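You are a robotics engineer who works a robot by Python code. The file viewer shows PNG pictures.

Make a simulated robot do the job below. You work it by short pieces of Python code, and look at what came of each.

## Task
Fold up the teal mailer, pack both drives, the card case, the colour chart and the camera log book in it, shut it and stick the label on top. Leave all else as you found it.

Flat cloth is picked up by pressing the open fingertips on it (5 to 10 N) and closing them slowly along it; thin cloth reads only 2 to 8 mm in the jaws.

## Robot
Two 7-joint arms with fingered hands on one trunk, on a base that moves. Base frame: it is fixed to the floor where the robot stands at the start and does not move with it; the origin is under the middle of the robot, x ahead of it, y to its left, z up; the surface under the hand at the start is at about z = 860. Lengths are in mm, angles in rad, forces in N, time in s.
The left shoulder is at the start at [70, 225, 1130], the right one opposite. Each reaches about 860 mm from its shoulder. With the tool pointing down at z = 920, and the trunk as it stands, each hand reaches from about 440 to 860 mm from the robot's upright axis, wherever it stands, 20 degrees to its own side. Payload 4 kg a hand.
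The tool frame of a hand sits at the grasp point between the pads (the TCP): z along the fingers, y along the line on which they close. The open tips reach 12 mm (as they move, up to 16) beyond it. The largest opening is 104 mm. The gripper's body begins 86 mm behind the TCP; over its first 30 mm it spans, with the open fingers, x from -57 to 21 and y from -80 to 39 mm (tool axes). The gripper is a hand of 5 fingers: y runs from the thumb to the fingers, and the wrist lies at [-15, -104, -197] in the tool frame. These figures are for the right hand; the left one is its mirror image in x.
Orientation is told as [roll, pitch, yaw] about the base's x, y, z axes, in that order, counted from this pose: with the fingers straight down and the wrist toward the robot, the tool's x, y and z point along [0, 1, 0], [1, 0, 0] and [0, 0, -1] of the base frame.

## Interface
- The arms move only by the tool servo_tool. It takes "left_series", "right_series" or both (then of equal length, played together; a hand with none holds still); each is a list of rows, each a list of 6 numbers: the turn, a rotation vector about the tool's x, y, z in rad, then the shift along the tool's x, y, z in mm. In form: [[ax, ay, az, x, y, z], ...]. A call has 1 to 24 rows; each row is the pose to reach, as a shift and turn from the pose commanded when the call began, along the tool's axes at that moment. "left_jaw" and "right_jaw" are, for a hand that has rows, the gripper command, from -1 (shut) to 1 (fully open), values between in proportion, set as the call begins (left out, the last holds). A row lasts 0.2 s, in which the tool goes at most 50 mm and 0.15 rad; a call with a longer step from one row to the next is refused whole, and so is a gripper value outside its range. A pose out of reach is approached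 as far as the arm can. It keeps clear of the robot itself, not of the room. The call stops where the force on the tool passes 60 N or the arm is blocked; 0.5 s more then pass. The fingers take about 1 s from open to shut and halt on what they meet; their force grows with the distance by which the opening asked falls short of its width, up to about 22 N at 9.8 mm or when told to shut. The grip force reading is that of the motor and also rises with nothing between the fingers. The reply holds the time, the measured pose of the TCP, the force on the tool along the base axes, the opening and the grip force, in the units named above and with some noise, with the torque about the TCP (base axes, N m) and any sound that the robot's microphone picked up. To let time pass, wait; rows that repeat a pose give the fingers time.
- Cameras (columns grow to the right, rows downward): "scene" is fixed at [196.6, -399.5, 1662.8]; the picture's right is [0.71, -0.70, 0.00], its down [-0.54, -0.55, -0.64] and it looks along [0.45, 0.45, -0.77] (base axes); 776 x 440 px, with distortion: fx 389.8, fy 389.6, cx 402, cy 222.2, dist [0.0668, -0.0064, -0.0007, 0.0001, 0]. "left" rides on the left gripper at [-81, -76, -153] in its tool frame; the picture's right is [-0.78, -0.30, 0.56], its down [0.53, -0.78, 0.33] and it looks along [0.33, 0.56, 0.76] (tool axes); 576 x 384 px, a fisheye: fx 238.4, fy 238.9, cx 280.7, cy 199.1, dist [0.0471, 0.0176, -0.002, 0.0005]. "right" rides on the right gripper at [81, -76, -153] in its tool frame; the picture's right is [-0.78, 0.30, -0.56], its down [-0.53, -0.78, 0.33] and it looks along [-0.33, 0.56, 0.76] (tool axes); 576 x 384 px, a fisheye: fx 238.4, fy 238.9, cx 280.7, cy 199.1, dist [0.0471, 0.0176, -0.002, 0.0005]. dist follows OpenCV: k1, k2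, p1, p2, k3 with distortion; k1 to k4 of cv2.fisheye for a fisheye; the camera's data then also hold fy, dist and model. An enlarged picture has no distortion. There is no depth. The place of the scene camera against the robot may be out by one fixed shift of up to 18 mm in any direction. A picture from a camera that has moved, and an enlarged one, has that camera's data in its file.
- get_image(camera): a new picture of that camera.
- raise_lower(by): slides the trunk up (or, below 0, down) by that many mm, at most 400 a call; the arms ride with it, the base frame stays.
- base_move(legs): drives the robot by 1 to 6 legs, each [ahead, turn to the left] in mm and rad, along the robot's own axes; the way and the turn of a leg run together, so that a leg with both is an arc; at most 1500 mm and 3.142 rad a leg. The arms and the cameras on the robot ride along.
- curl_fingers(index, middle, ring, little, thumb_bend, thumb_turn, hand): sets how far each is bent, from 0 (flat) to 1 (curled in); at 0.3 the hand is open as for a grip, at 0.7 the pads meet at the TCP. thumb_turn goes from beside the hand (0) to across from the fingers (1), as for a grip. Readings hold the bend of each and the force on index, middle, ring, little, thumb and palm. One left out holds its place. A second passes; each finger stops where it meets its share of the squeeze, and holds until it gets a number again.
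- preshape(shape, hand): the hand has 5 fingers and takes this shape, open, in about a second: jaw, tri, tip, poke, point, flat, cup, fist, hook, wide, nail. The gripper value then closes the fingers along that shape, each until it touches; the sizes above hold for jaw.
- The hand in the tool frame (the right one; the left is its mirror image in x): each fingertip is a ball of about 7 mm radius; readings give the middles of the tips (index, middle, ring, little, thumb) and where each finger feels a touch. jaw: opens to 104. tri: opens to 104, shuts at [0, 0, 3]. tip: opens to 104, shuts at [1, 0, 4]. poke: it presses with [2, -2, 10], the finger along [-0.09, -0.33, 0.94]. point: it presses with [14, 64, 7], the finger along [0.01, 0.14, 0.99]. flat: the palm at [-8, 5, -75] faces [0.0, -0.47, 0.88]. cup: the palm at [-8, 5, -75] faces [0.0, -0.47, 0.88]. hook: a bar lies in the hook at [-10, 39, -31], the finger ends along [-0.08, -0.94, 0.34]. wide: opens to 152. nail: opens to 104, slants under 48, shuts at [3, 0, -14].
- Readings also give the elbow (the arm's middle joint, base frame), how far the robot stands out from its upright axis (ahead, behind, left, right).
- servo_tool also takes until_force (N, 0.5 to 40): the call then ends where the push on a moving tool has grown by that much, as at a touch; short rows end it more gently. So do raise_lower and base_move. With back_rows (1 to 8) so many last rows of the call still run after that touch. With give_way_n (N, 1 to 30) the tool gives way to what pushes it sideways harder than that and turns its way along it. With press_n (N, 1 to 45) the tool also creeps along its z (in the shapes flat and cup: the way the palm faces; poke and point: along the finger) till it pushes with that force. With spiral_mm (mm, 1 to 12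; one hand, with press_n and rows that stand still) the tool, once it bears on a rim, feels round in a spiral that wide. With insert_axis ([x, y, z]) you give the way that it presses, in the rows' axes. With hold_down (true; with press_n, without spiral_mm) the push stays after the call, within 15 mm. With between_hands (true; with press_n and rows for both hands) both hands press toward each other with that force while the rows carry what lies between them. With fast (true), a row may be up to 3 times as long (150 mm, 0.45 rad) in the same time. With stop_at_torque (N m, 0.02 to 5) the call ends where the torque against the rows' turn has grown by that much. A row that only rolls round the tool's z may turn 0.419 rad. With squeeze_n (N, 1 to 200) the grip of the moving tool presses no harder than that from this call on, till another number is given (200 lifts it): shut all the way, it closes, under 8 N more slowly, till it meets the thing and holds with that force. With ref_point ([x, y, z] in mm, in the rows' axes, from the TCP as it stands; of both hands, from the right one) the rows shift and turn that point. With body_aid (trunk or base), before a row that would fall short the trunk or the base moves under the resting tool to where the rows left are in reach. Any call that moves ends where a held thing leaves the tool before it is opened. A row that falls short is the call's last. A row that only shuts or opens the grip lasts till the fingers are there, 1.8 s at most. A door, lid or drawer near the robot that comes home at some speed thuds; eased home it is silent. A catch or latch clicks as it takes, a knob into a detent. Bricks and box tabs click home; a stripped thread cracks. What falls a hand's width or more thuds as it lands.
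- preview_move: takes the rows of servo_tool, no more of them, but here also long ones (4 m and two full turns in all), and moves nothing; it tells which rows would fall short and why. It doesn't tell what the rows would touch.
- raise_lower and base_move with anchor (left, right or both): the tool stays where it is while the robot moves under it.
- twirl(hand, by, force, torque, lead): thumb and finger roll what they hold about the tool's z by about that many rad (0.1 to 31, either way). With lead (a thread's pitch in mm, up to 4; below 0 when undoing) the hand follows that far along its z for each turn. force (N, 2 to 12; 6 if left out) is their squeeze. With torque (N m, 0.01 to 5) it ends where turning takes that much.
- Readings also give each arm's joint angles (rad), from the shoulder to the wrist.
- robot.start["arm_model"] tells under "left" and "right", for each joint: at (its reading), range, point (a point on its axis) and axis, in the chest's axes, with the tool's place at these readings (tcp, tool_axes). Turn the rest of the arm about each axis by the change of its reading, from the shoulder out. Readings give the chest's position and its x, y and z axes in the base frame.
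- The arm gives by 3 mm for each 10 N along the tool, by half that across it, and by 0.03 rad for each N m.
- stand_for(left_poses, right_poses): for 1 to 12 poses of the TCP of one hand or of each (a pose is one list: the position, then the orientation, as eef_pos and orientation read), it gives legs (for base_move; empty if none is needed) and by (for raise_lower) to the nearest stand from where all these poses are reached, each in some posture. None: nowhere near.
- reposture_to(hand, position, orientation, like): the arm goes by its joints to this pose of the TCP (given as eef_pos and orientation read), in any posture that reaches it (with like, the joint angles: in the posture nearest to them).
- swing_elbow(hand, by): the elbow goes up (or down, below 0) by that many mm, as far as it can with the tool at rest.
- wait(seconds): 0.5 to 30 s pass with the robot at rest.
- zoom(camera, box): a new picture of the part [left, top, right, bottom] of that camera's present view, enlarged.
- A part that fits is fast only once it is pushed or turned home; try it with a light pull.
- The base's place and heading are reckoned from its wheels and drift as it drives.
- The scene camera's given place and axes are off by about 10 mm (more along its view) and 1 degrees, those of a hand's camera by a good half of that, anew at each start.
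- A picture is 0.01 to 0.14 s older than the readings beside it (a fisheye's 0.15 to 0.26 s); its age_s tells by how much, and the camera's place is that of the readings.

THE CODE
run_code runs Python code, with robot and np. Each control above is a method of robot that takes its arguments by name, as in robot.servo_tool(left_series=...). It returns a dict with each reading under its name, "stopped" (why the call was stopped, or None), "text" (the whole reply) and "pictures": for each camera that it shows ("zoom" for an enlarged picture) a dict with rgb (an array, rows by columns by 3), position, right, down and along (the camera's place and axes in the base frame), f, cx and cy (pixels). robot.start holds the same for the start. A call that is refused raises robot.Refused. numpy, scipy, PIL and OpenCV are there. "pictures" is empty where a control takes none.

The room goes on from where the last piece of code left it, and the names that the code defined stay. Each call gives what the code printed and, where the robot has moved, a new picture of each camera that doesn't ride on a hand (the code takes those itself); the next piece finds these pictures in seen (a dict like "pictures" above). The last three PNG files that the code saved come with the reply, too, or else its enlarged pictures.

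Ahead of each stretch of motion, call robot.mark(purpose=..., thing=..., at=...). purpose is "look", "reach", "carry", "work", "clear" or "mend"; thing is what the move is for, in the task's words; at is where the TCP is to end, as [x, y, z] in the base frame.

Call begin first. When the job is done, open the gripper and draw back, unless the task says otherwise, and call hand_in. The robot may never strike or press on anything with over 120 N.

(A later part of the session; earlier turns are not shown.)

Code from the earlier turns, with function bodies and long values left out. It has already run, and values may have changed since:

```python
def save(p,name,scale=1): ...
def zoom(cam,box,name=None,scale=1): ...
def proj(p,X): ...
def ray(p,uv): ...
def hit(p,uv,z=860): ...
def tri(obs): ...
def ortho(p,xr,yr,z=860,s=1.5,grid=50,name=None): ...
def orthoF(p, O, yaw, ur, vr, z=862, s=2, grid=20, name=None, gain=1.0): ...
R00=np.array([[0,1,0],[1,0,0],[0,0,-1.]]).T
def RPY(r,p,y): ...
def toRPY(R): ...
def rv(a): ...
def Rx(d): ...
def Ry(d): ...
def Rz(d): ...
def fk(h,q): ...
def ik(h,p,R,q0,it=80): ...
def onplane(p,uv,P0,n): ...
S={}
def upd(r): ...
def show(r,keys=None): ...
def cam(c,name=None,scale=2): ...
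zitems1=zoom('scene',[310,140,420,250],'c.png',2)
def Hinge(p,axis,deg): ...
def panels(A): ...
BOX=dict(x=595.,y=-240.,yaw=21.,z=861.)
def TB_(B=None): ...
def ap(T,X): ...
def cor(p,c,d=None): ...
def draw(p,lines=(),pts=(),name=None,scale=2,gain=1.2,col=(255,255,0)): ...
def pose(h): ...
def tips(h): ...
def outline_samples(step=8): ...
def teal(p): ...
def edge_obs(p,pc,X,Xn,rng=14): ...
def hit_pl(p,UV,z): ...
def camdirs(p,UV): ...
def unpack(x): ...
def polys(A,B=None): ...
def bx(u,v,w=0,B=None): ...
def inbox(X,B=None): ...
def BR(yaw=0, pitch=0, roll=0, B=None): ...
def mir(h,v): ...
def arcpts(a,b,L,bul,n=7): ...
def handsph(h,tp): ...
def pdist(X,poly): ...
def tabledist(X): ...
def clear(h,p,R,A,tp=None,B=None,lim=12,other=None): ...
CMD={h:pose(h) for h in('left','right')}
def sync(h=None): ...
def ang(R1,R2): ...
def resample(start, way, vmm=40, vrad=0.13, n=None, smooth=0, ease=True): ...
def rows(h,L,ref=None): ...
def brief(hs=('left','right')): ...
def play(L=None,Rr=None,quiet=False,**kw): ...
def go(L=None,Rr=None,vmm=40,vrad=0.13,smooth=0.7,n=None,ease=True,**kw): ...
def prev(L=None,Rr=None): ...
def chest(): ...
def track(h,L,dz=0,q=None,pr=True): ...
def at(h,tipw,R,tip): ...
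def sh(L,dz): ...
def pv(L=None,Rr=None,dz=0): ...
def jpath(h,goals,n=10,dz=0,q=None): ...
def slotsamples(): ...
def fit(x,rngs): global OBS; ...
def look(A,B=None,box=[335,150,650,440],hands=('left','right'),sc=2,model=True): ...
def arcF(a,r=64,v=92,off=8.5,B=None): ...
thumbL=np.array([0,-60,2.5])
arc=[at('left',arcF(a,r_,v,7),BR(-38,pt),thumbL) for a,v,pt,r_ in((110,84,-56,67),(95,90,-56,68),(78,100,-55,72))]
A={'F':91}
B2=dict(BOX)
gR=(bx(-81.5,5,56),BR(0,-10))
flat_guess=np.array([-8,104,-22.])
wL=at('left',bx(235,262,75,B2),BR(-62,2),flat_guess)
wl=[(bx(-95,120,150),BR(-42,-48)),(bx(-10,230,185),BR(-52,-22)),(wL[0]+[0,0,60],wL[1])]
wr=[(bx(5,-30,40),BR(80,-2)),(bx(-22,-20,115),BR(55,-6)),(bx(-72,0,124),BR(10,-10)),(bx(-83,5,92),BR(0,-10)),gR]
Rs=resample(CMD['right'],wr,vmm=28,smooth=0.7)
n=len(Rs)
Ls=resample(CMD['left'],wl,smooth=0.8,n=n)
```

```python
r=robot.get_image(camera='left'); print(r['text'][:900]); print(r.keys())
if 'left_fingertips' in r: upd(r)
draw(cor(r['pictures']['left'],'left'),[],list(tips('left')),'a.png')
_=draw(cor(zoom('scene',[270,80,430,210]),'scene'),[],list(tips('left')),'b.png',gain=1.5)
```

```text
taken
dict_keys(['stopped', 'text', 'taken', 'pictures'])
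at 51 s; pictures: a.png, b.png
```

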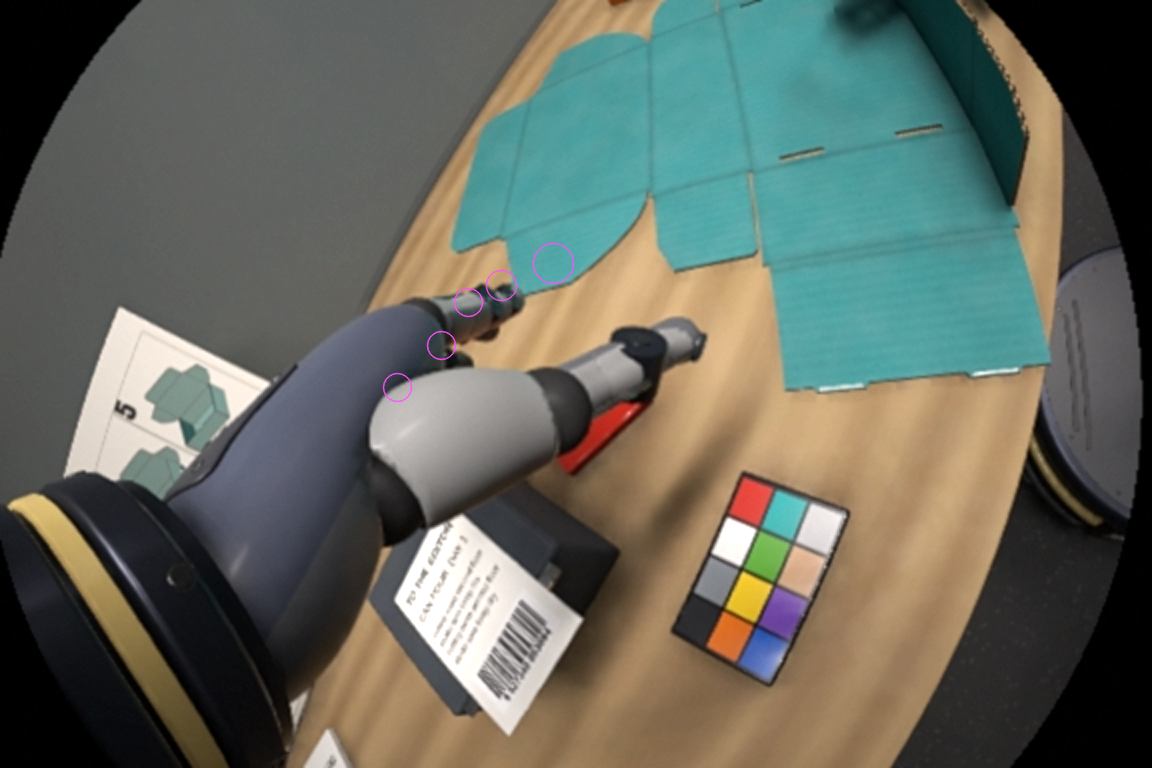

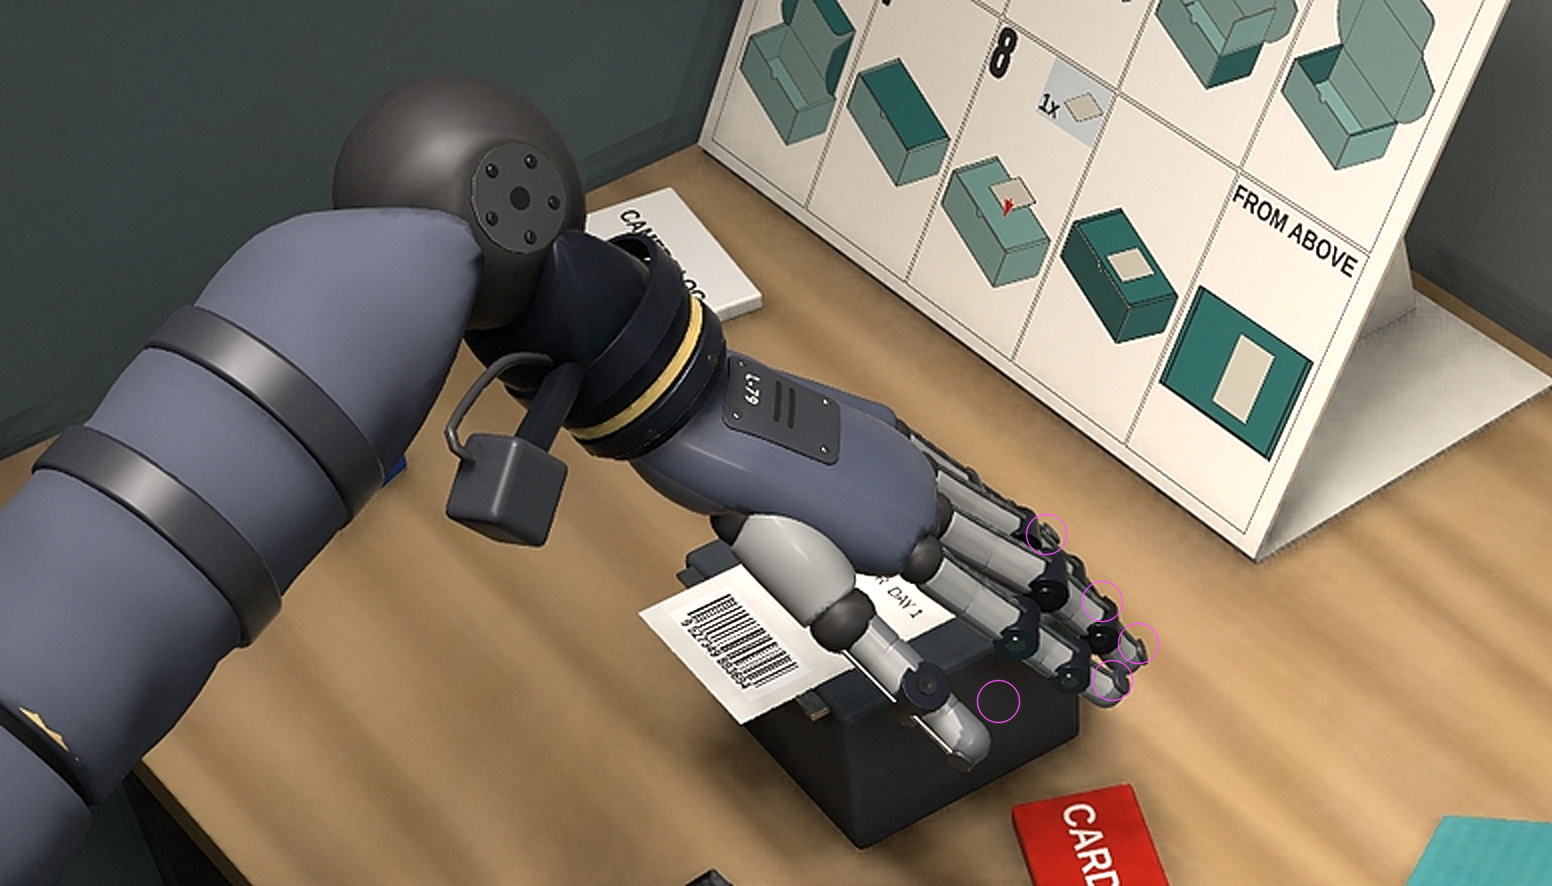

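```python
robot.mark(purpose='work',thing='teal mailer',at=list(map(float,gR[0]+[-25,-8,125])))
r=play(Rr=[gR],right_jaw=-1,squeeze_n=14); print(S['right_fingertips'],S.get('right_touch')); print(S['left_fingertips'],S['left_bend'])
up=(gR[0]+[-25,-8,125],BR(0,0))
r=go(Rr=[up],vmm=22,smooth=0); print(S['right_wrist_torque'])
V=look(A,B2,model=False)
```

```text
>> left_mean force: [0.03, 0.03, 0.07] | right_mean force: [0.04, -0.04, 0.2] | right_touch: [[7.3, -1.9, 4.4], [-10.4, -1.8, 1.6], [-27.6, -2.9, 0.1], [-42.7, -1.9, -11.6], [0.0, -4.6, 3.3]] | right joints allow a turn about the tool's z of: [1.047, -4.189]
R p [ 530.7 -265.1  915.1] box [-80.7   5.4  53.4] err [ 0.6  0.7 -2.6] 0.01 F [-0.8, 0.3, -0.7] gap 0.1 ff [8.4, 2.1, 2.5, 0.8, 13.5, 0.0]
[[7.1, 2.5, 4.8], [-11.0, 3.5, 2.8], [-27.9, 1.5, 0.6], [-43.0, 2.5, -11.6], [0.0, -10.0, 3.1]] [[7.3, -1.9, 4.4], [-10.4, -1.8, 1.6], [-27.6, -2.9, 0.1], [-42.7, -1.9, -11.6], [0.0, -4.6, 3.3]]
[[-11.2, 97.1, -24.4], [11.2, 105.6, -19.4], [33.3, 98.3, -23.9], [55.4, 76.1, -36.4], [-40.9, 55.7, -47.4]] [0.0, 0.0, 0.0, 0.0, 0.32, 0.0]
  >> right_touch: [[9.9, -3.3, 2.9], [-10.1, -4.1, 1.7], [-27.6, -3.3, -0.3], [-41.6, -2.9, -14.0], [1.6, -7.1, 3.6]] | right joints allow a turn about the tool's z of: [1.745, -4.014]
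R p [ 505.5 -272.4 1041.4] box [-106.9    7.3  179.7] err [ 0.4  1.4 -1.3] 0.007 F [-0.7, 0.6, -0.1] gap 0.1 ff [12.5, 1.4, 2.7, 0.6, 17.1, 0.1]
[-0.01, 0.06, -0.02]
at 57 s; pictures: scene, a.png, b.png, c.png
```

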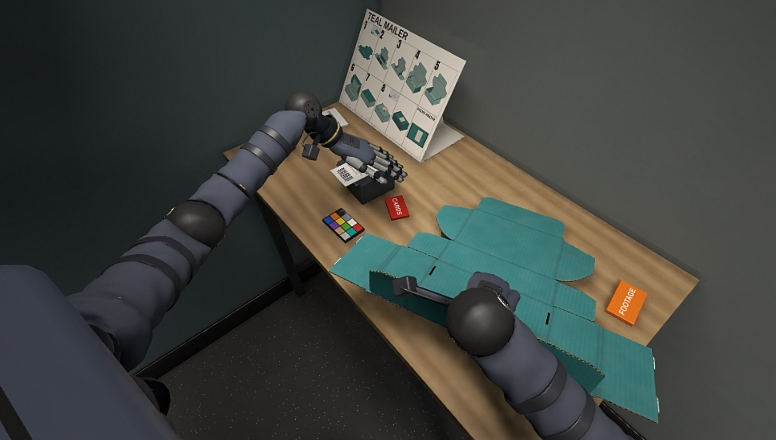

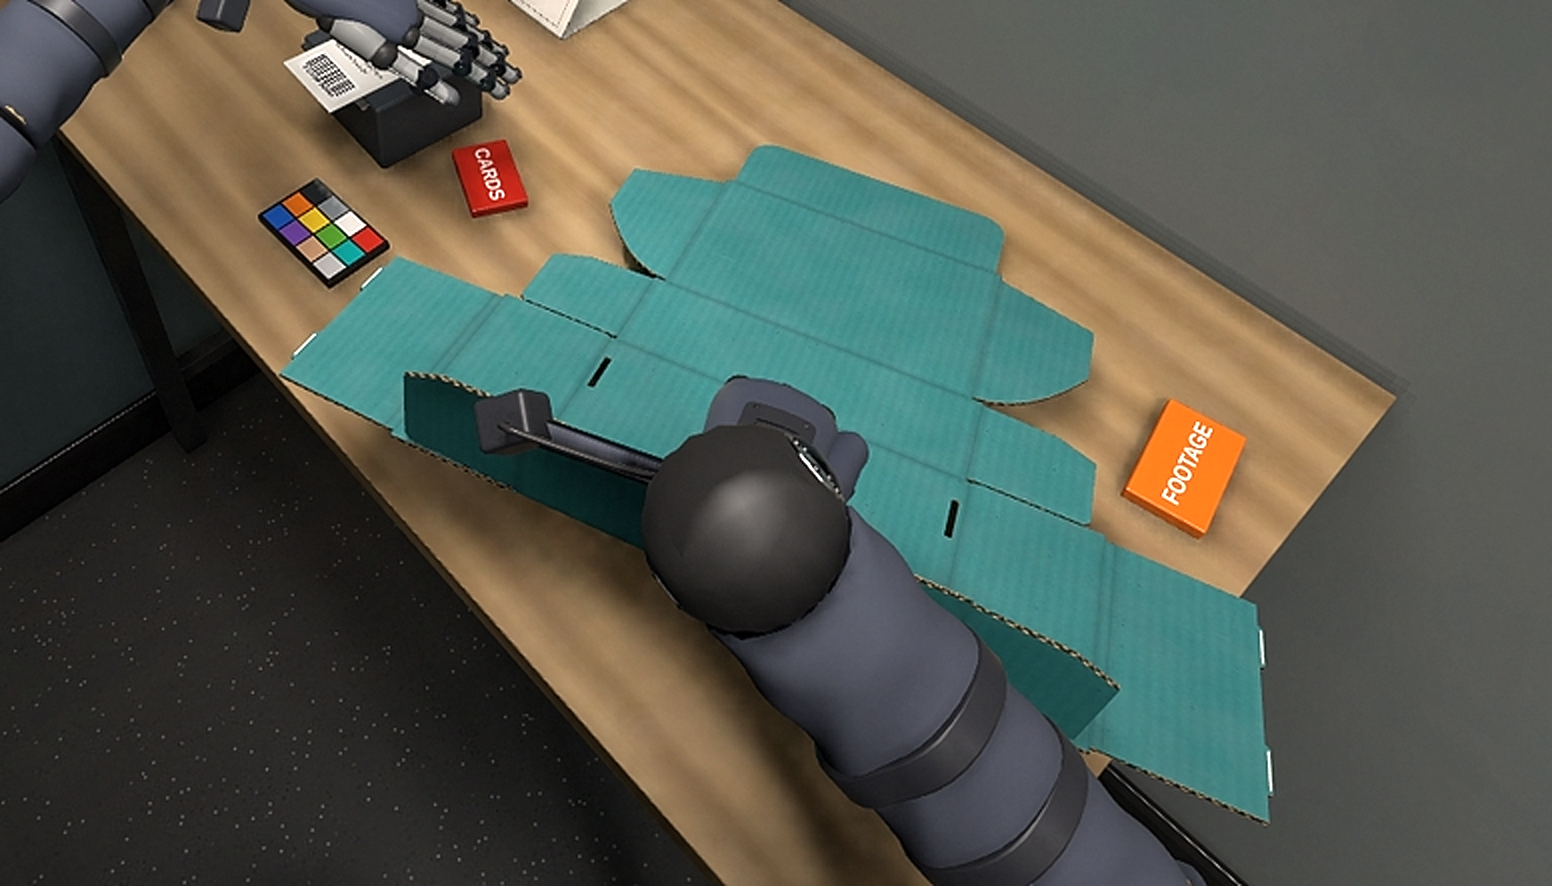

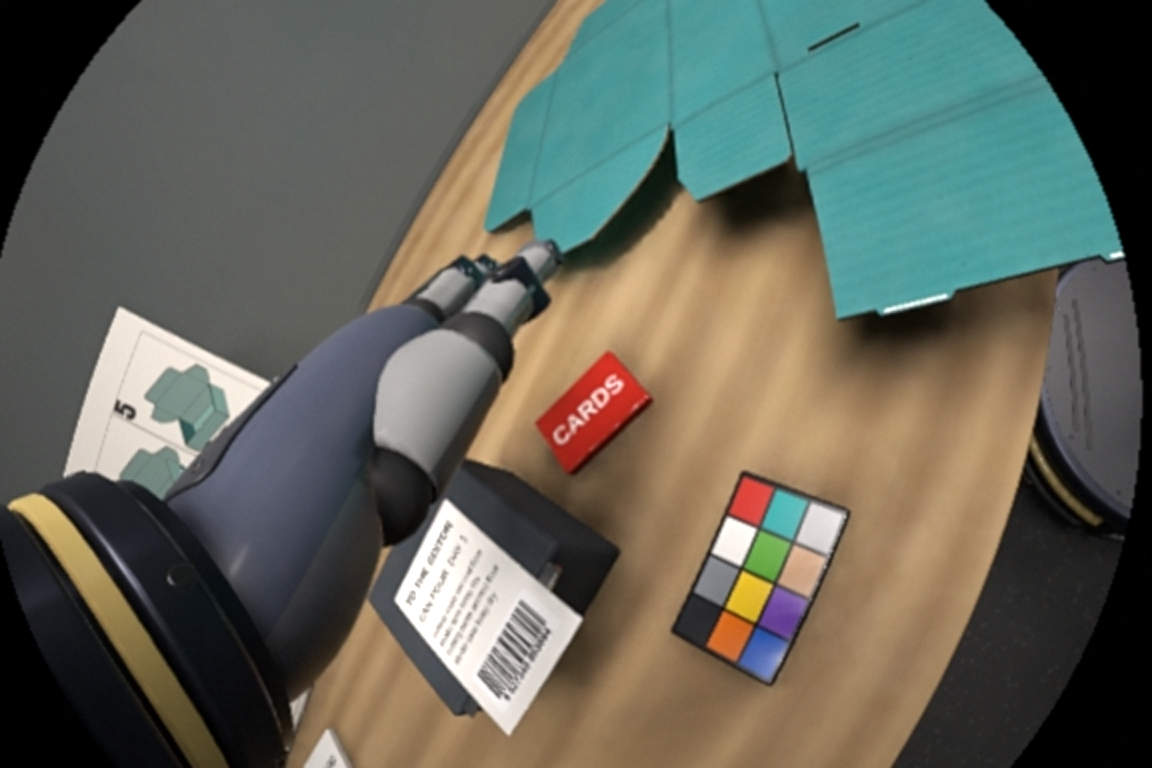

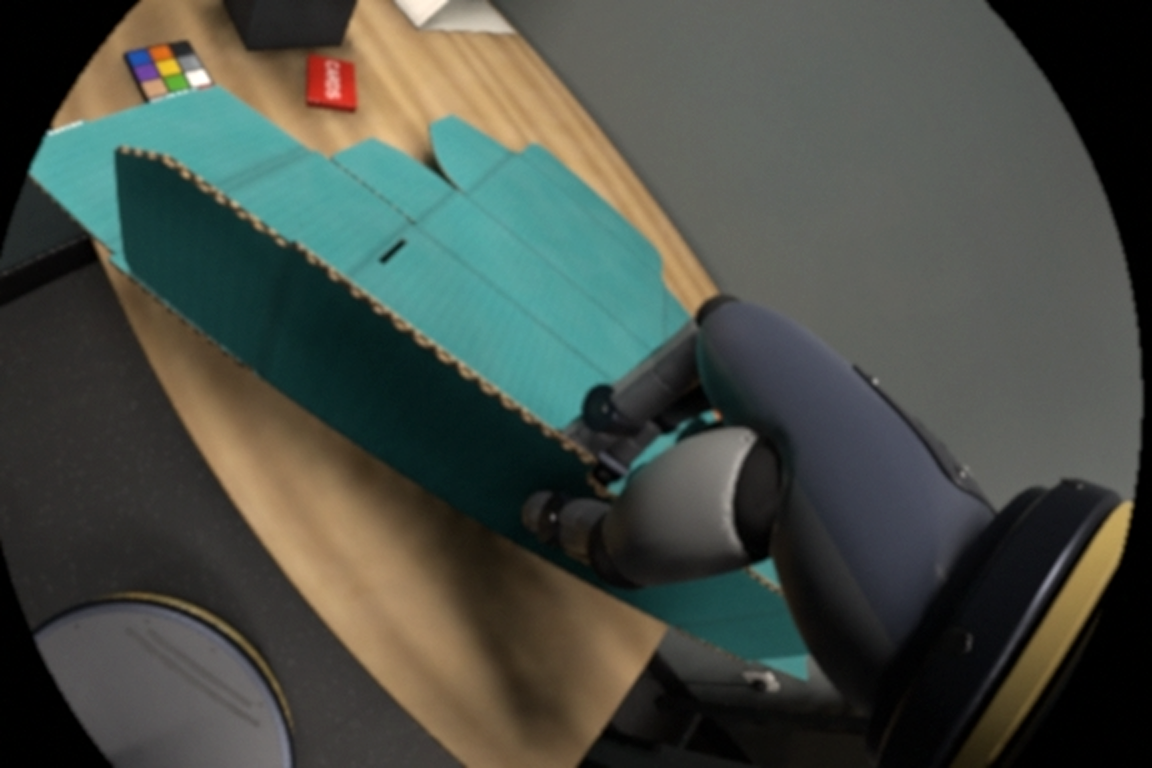

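```python
def T3(V,**kw):
    X,e=tri([(V[k],np.array(uv)/2-0.25) for k,uv in kw.items()]); return X,np.round(e,1)
pts=dict(wnear=dict(scene=(610,205),left=(590,238),right=(429,126)),wfar=dict(scene=(636,169),right=(447,116)),root=dict(scene=(665,277),left=(671,125),right=(459,190)),
 flapfar=dict(scene=(552,254),left=(699,200),right=(356,142)),flapnear=dict(scene=(524,298),left=(793,155),right=(332,157)),sideback=dict(scene=(398,257),left=(839,318),right=(215,86)),sidefront=dict(scene=(280,375),right=(28,172)))
PT={}
for k,v in pts.items():
    X,e=T3(V,**v); PT[k]=X; print(k,X.round(1),inbox(X,B2).round(1),e)
print('cards',[inbox([a,b,872],B2).round() for a,b in((660,88),(700,66),(744,136),(701,160))],'printer',[inbox([a,b,930],B2).round() for a,b in((643,186),(750,172),(612,205))])
```

```text
wnear [726.1  -4.4 902.9] [239.1 175.4  41.2] [2.  2.2 0.6]
wfar [788.2  22.4 876.2] [306.6 178.9  14.5] [2.3 2.3]
root [684.6 -90.7 921.6] [170.2 108.8  59.9] [2.7 0.3 2.7]
flapfar [636.2 -18.7 925.4] [149.8 193.3  63.7] [3.8 4.2 7.8]
flapnear [586.4 -41.2 942.6] [ 95.3 189.4  80.9] [1.5 0.9 1.7]
sideback [545.4  49.4 944.9] [ 88.4 288.7  83.2] [1.8 0.6 1.9]
sidefront [415.3  17.2 959.6] [-44.8 303.8  97.9] [1.1 1.1]
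cards [array([209., 285.,  10.]), array([239., 250.,  10.]), array([305., 301.,  10.]), array([273., 338.,  10.])] printer [array([227., 383.,  68.]), array([323., 332.,  68.]), array([205., 411.,  68.])]
at 57 s; pictures: none, as the robot has not moved
```

```python
def TB_(B=None):
    B=B or BOX; T=np.eye(4); T[:3,:3]=Rz(B['yaw'])@Ry(B.get('pitch',0))@Rx(B.get('roll',0)); T[:3,3]=[B['x'],B['y'],B['z']]; return T
c=bx(12,-5,107,B2); BL=dict(x=c[0],y=c[1],z=c[2],yaw=20.4,pitch=16)
AL={'F':80,'OL':-6,'IL':-4,'OR':-6,'IR':-4,'D':-1,'WL':-2}
OBJ={'printer':np.array([[643,186,931],[750,172,931],[764,290,931],[657,304,931.]]),'label':np.array([[612,205,932],[730,190,932],[740,270,932],[622,285,932.]]),
 'cards':np.array([[660,88,872],[700,66,872],[744,136,872],[701,160,872.]]),'chart':np.array([[527,117,870],[590,115,870],[594,217,870],[531,219,870.]])}
def clear2(h,p,R,A,B=None,lim=12,tp=None,other=None):
    out=clear(h,p,R,A,tp=tp,B=B,lim=lim,other=other)
    C,Rr,N=handsph(h,tp if tp is not None else S[h+'_fingertips']); X=C@R.T+p
    for k,pl in OBJ.items():
        d=pdist(X,pl)-Rr; i=d.argmin()
        if d[i]<max(lim,20): out[k]=(N[i],round(float(d[i])))
    return out
iF=np.array(S['left_fingertips'][0]); print(iF)
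def FP(u,v,w,yaw,slope,roll=0,B=None): 
    B=B or BOX
    return at('left',bx(u,v,w,B),Rz(B['yaw']+yaw)@Ry(slope)@Rx(roll)@Ry(-37.6)@R00,iF)
way=[FP(200,225,45,-66,30,B=B2),FP(192,200,16,-70,24,B=B2),FP(192,175,12,-71,23,B=B2),FP(190,148,12,-72,23,B=B2)]
print(inbox(tips('left'),B2))
Ls=resample(CMD['left'],way,vmm=22,smooth=0.4)
for w in Ls: print(inbox(w[0]+w[1]@iF,B2).round(),clear2('left',*w,AL,BL,lim=20))
pv(Ls)
_=draw(V['left'],list(polys(AL,BL).values()),[],'b.png');_=draw(V['scene'],list(polys(AL,BL).values()),[],'a.png')
```

```text
[-11.2  97.1 -24.4]
[[228.95 267.57 139.2 ]
 [252.63 270.69 133.87]
 [268.84 287.32 138.61]
 [278.24 316.86 151.9 ]
 [183.77 289.52 163.75]]
[226. 263. 129.] {}
[221. 255. 112.] {}
[216. 247.  95.] {}
[210. 239.  78.] {}
[205. 232.  61.] {}
[200. 224.  45.] {}
[196. 212.  31.] {}
[193. 200.  18.] {'table': ('mT', 9), 'cards': ('lT', 11)}
[192. 181.  13.] {'WL': ('rT', 20), 'table': ('mT', 4), 'cards': ('l7', 20)}
[191. 159.  12.] {'WL': ('r6', 13), 'table': ('mT', 3)}
[190. 148.  12.] {'WL': ('l7', 9), 'table': ('mT', 3)}
every row is in reach
at 57 s; pictures: scene, b.png, a.png
```

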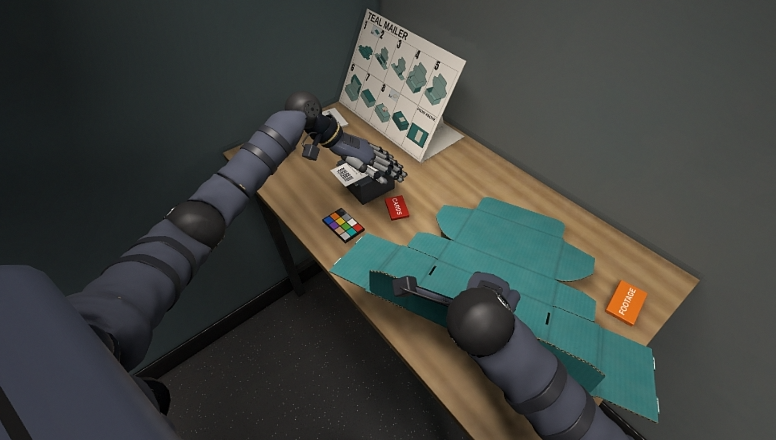

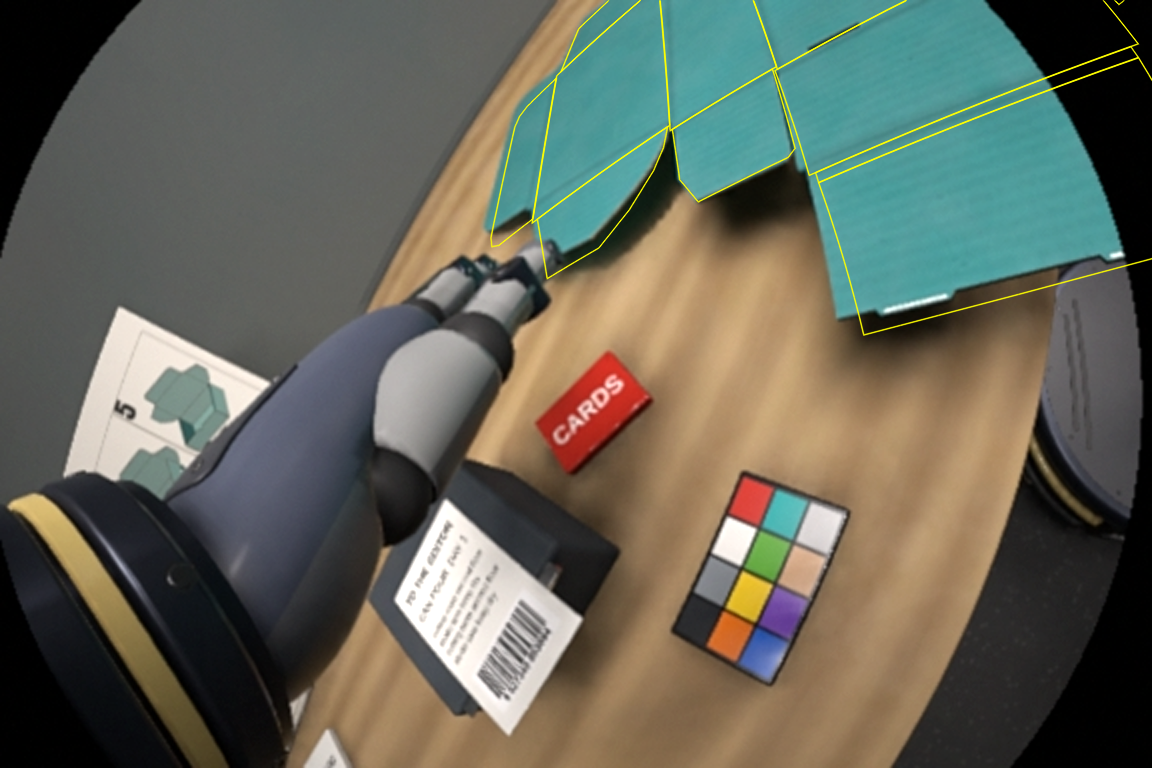

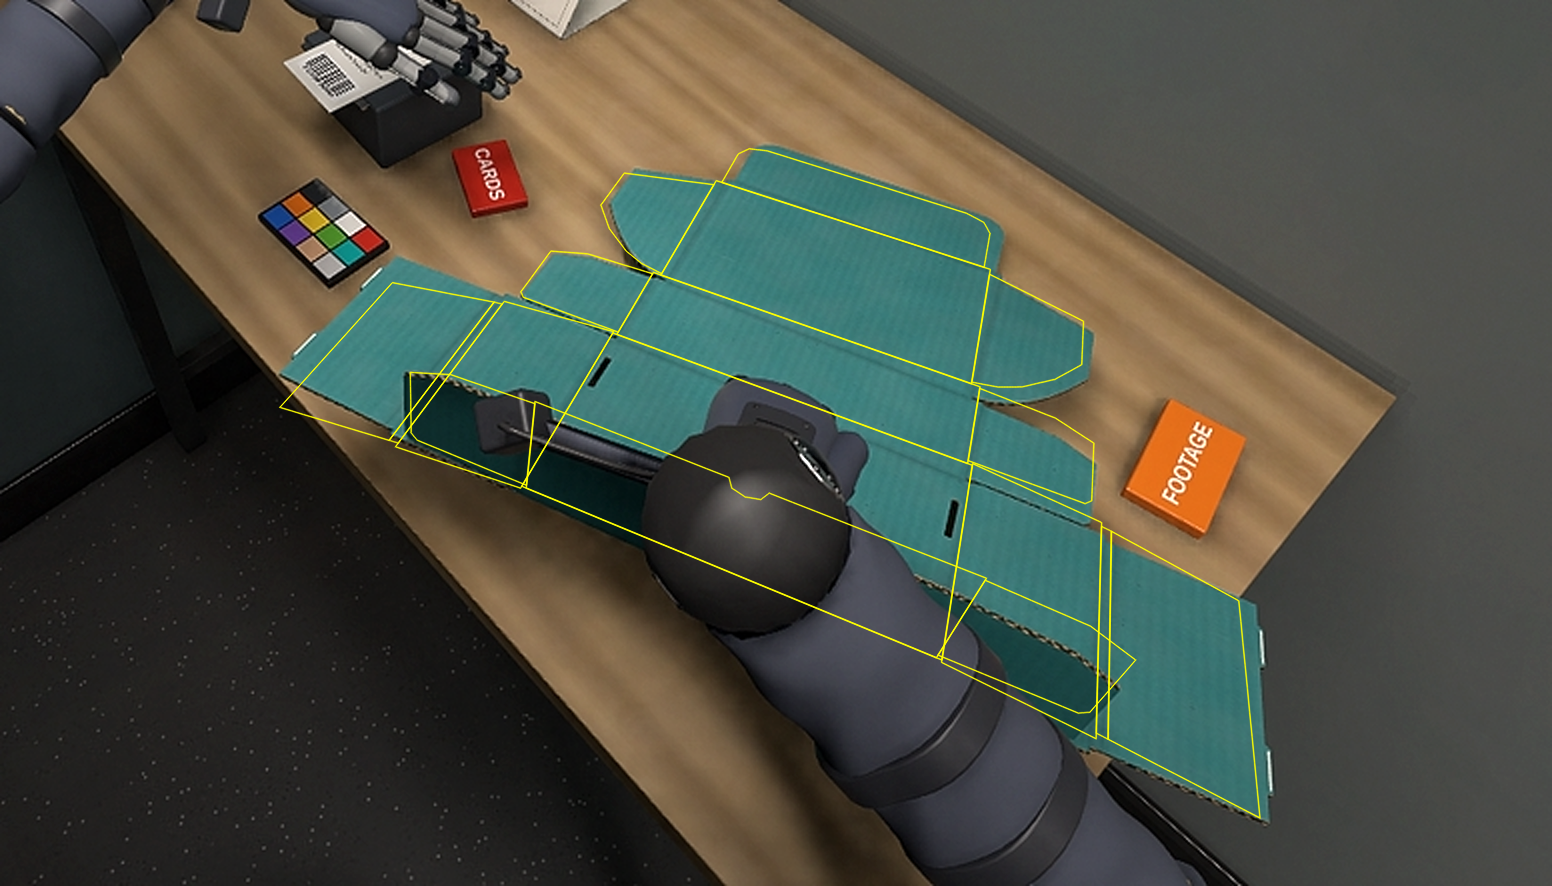

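```python
way=[FP(198,222,48,-66,30,B=B2),FP(190,197,18,-70,24,B=B2),FP(189,172,13,-71,23,B=B2),FP(187,138,13,-72,23,B=B2)]
robot.mark(purpose='reach',thing='teal mailer',at=list(map(float,way[-1][0])))
r=go(way,vmm=25,smooth=0.4)
dn=(gR[0]+[-45,-10,0],BR(1.5,-9))
robot.mark(purpose='work',thing='teal mailer',at=list(map(float,dn[0])))
r=go(Rr=[dn],vmm=22,smooth=0); brief(['left'])
V=look(A,B2)
```

```text
>> right_touch: [[10.8, -1.9, 3.1], [-10.6, -3.8, 2.1], [-26.8, -3.6, -0.4], [-41.0, -2.9, -12.6], [0.4, -5.9, 4.1]] | left joints allow a turn about the tool's z of: [0.349, -3.142]
L p [644.2  21.7 826.5] box [125.5 234.8 -35.2] err [-0.3  3.4 -0.1] 0.009 F [0.6, 0.7, 0.0] gap 95.9 ff [0.0, 0.1, 0.0, 0.0, 0.1, 0.0]
  >> left_touch: [-, -, -, -, [-37.3, 41.2, -65.8]] | right_touch: [[11.0, -2.8, 3.7], [-9.4, -4.0, 3.2], [-26.9, -5.4, -0.2], -, [1.5, -5.5, 3.2]] | right joints allow a turn about the tool's z of: [0.698, -4.363]
R p [ 482.9 -276.   916.8] box [-129.3   11.8   55.1] err [-2.2 -0.2 -0.9] 0.011 F [0.3, -0.3, 0.7] gap 0.1 ff [13.6, 0.8, 2.6, 0.1, 16.9, 0.1]
L p [644.   21.6 826.2] box [125.3 234.8 -35.5] err [-0.5  3.3 -0.4] 0.009 F [0.6, 0.8, -1.6] gap 95.9 ff [0.1, 0.3, 0.0, 0.0, 0.7, 0.1]
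at 62 s; pictures: scene, a.png, b.png, c.png
```

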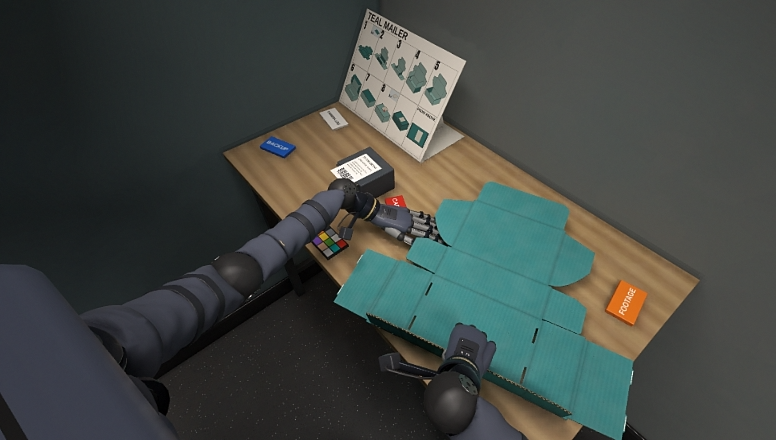

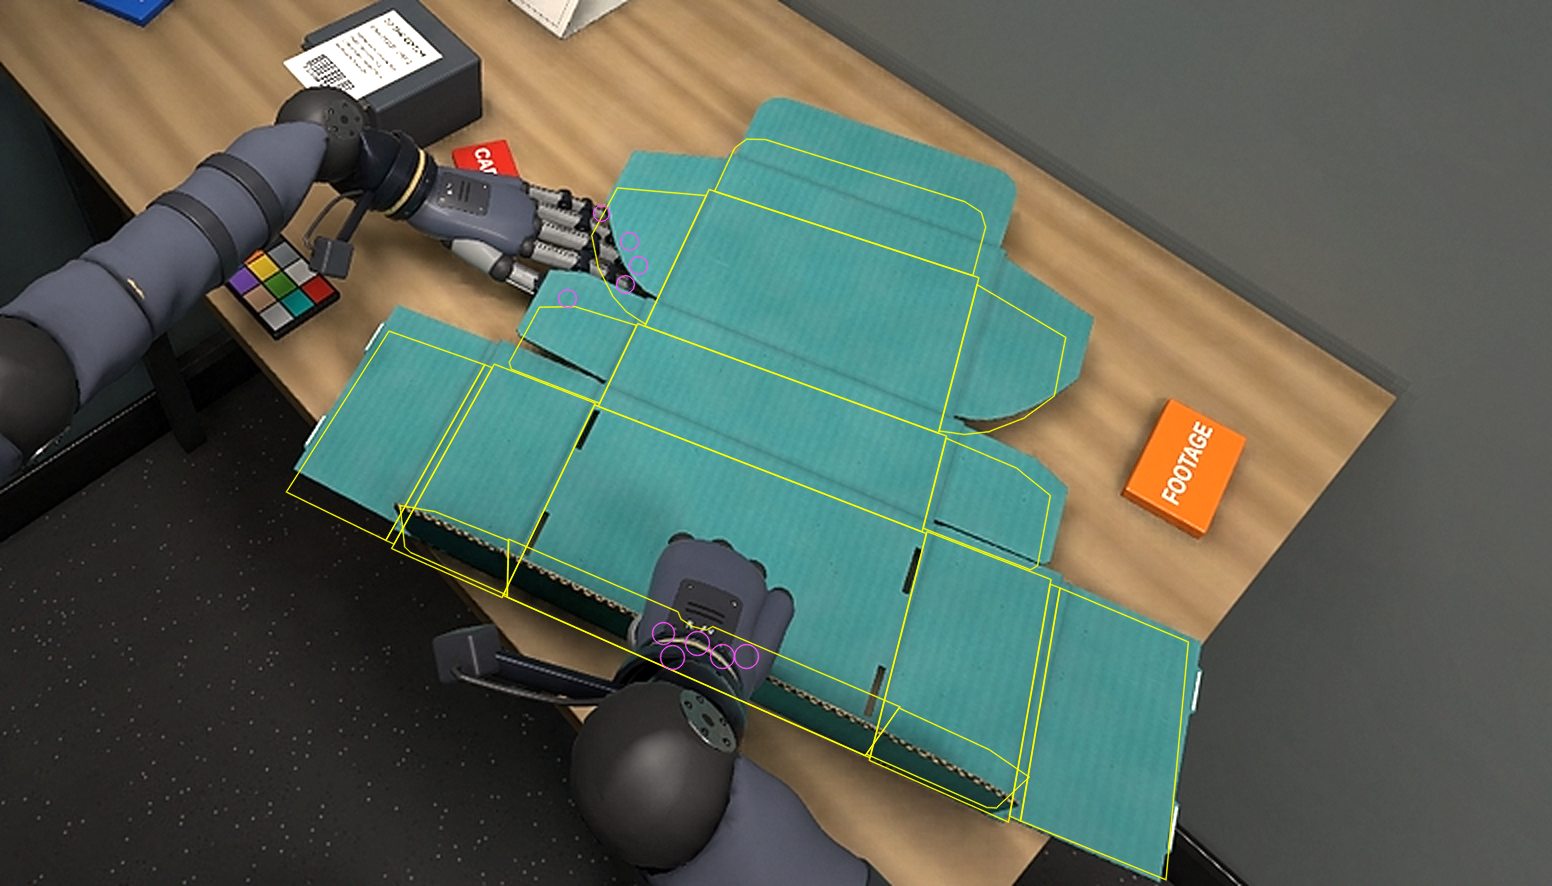

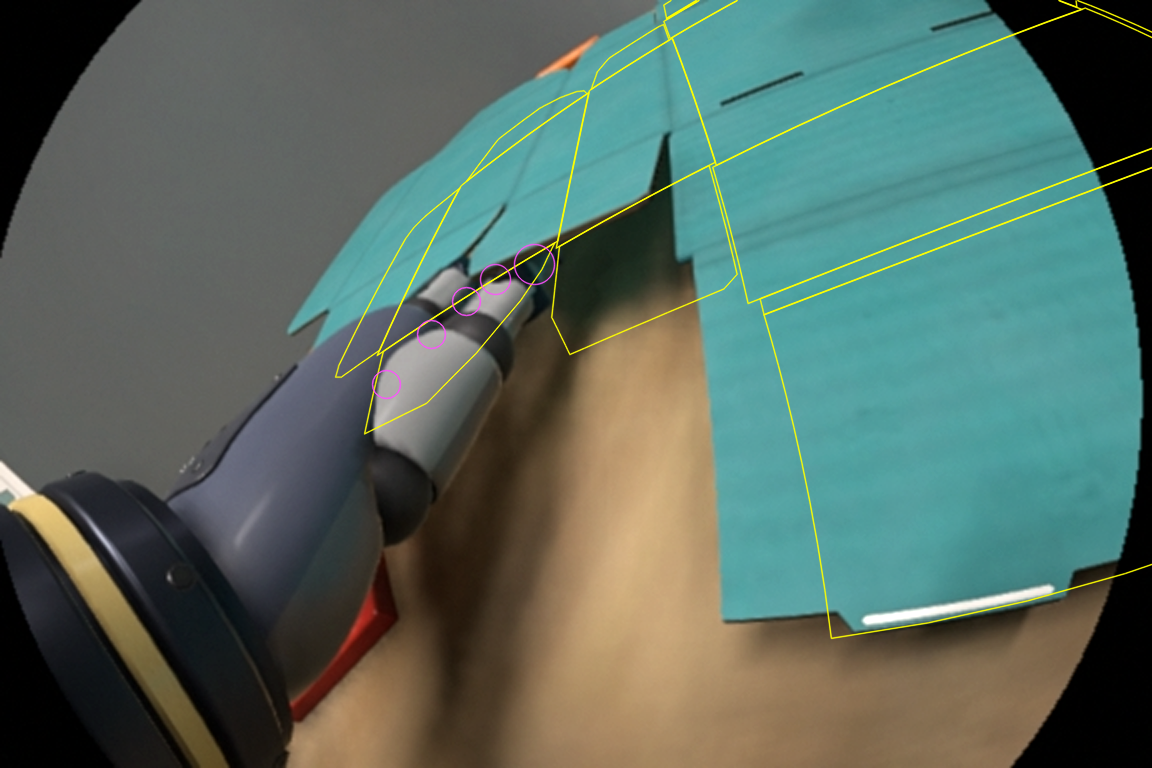

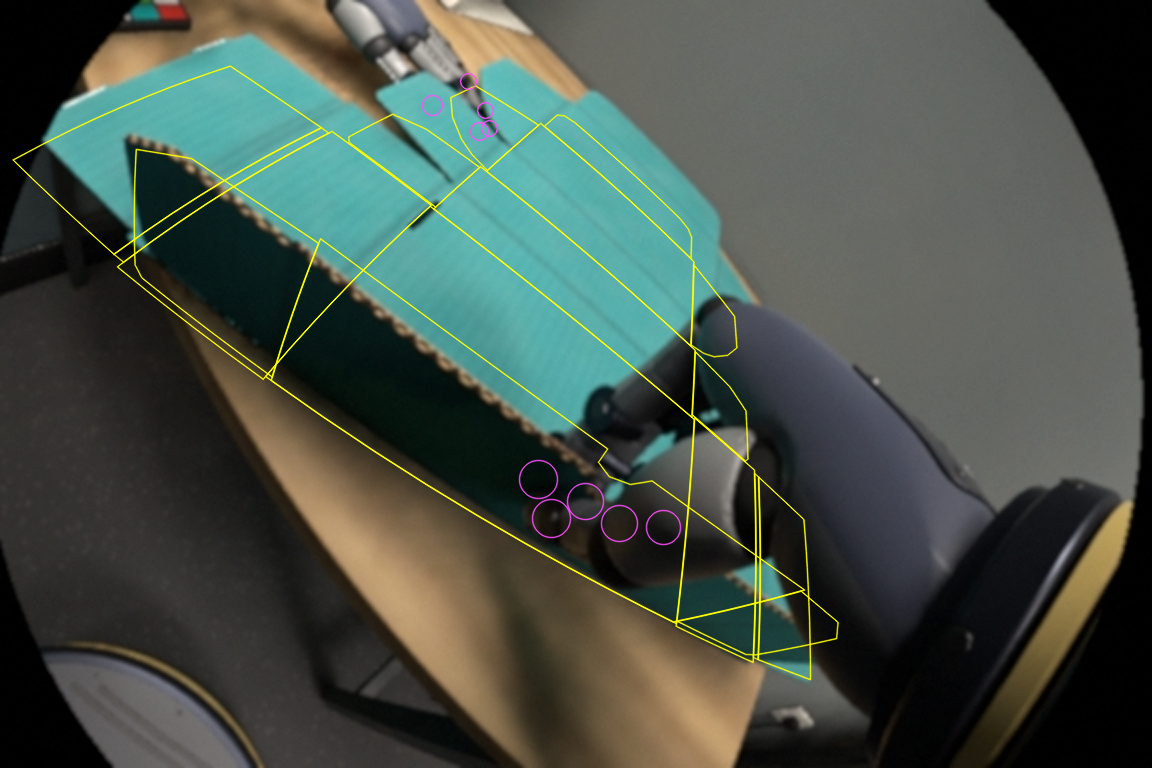

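```python
z1=cor(zoom('scene',[280,170,400,275],'a.png',2),'scene')
print(S['left_elbow'],S['left_joint angles'],S['chest position'])
c,Rc=chest(); pts_=fk('left',S['left_joint angles'])[2]@Rc.T+c; print(pts_.round())
p,R=pose('left'); print('cam',p+R@np.array([-86,-85,-166]))
_=orthoF(z1,[0,0],0,[400,800],[-50,350],z=869,s=2.5,grid=50,name='b.png',gain=1.4)
_=orthoF(cor(zitems1,'scene'),[0,0],0,[400,800],[-50,350],z=869,s=2.5,grid=50,name='c.png',gain=1.4)
```

```text
[264.2, 77.1, 1040.7] [0.763, 0.377, -0.405, 0.78, 1.415, -1.136, -1.339] [36.4, -311.2, 1253.5]
[[  76. -146. 1254.]
 [  63.  -77. 1254.]
 [ 118.  -29. 1187.]
 [ 264.   78. 1042.]
 [ 357.  107. 1015.]
 [ 563.  147.  993.]
 [ 590.  113.  959.]]
cam [500.53  64.86 966.63]
at 62 s; pictures: a.png, b.png, c.png
```

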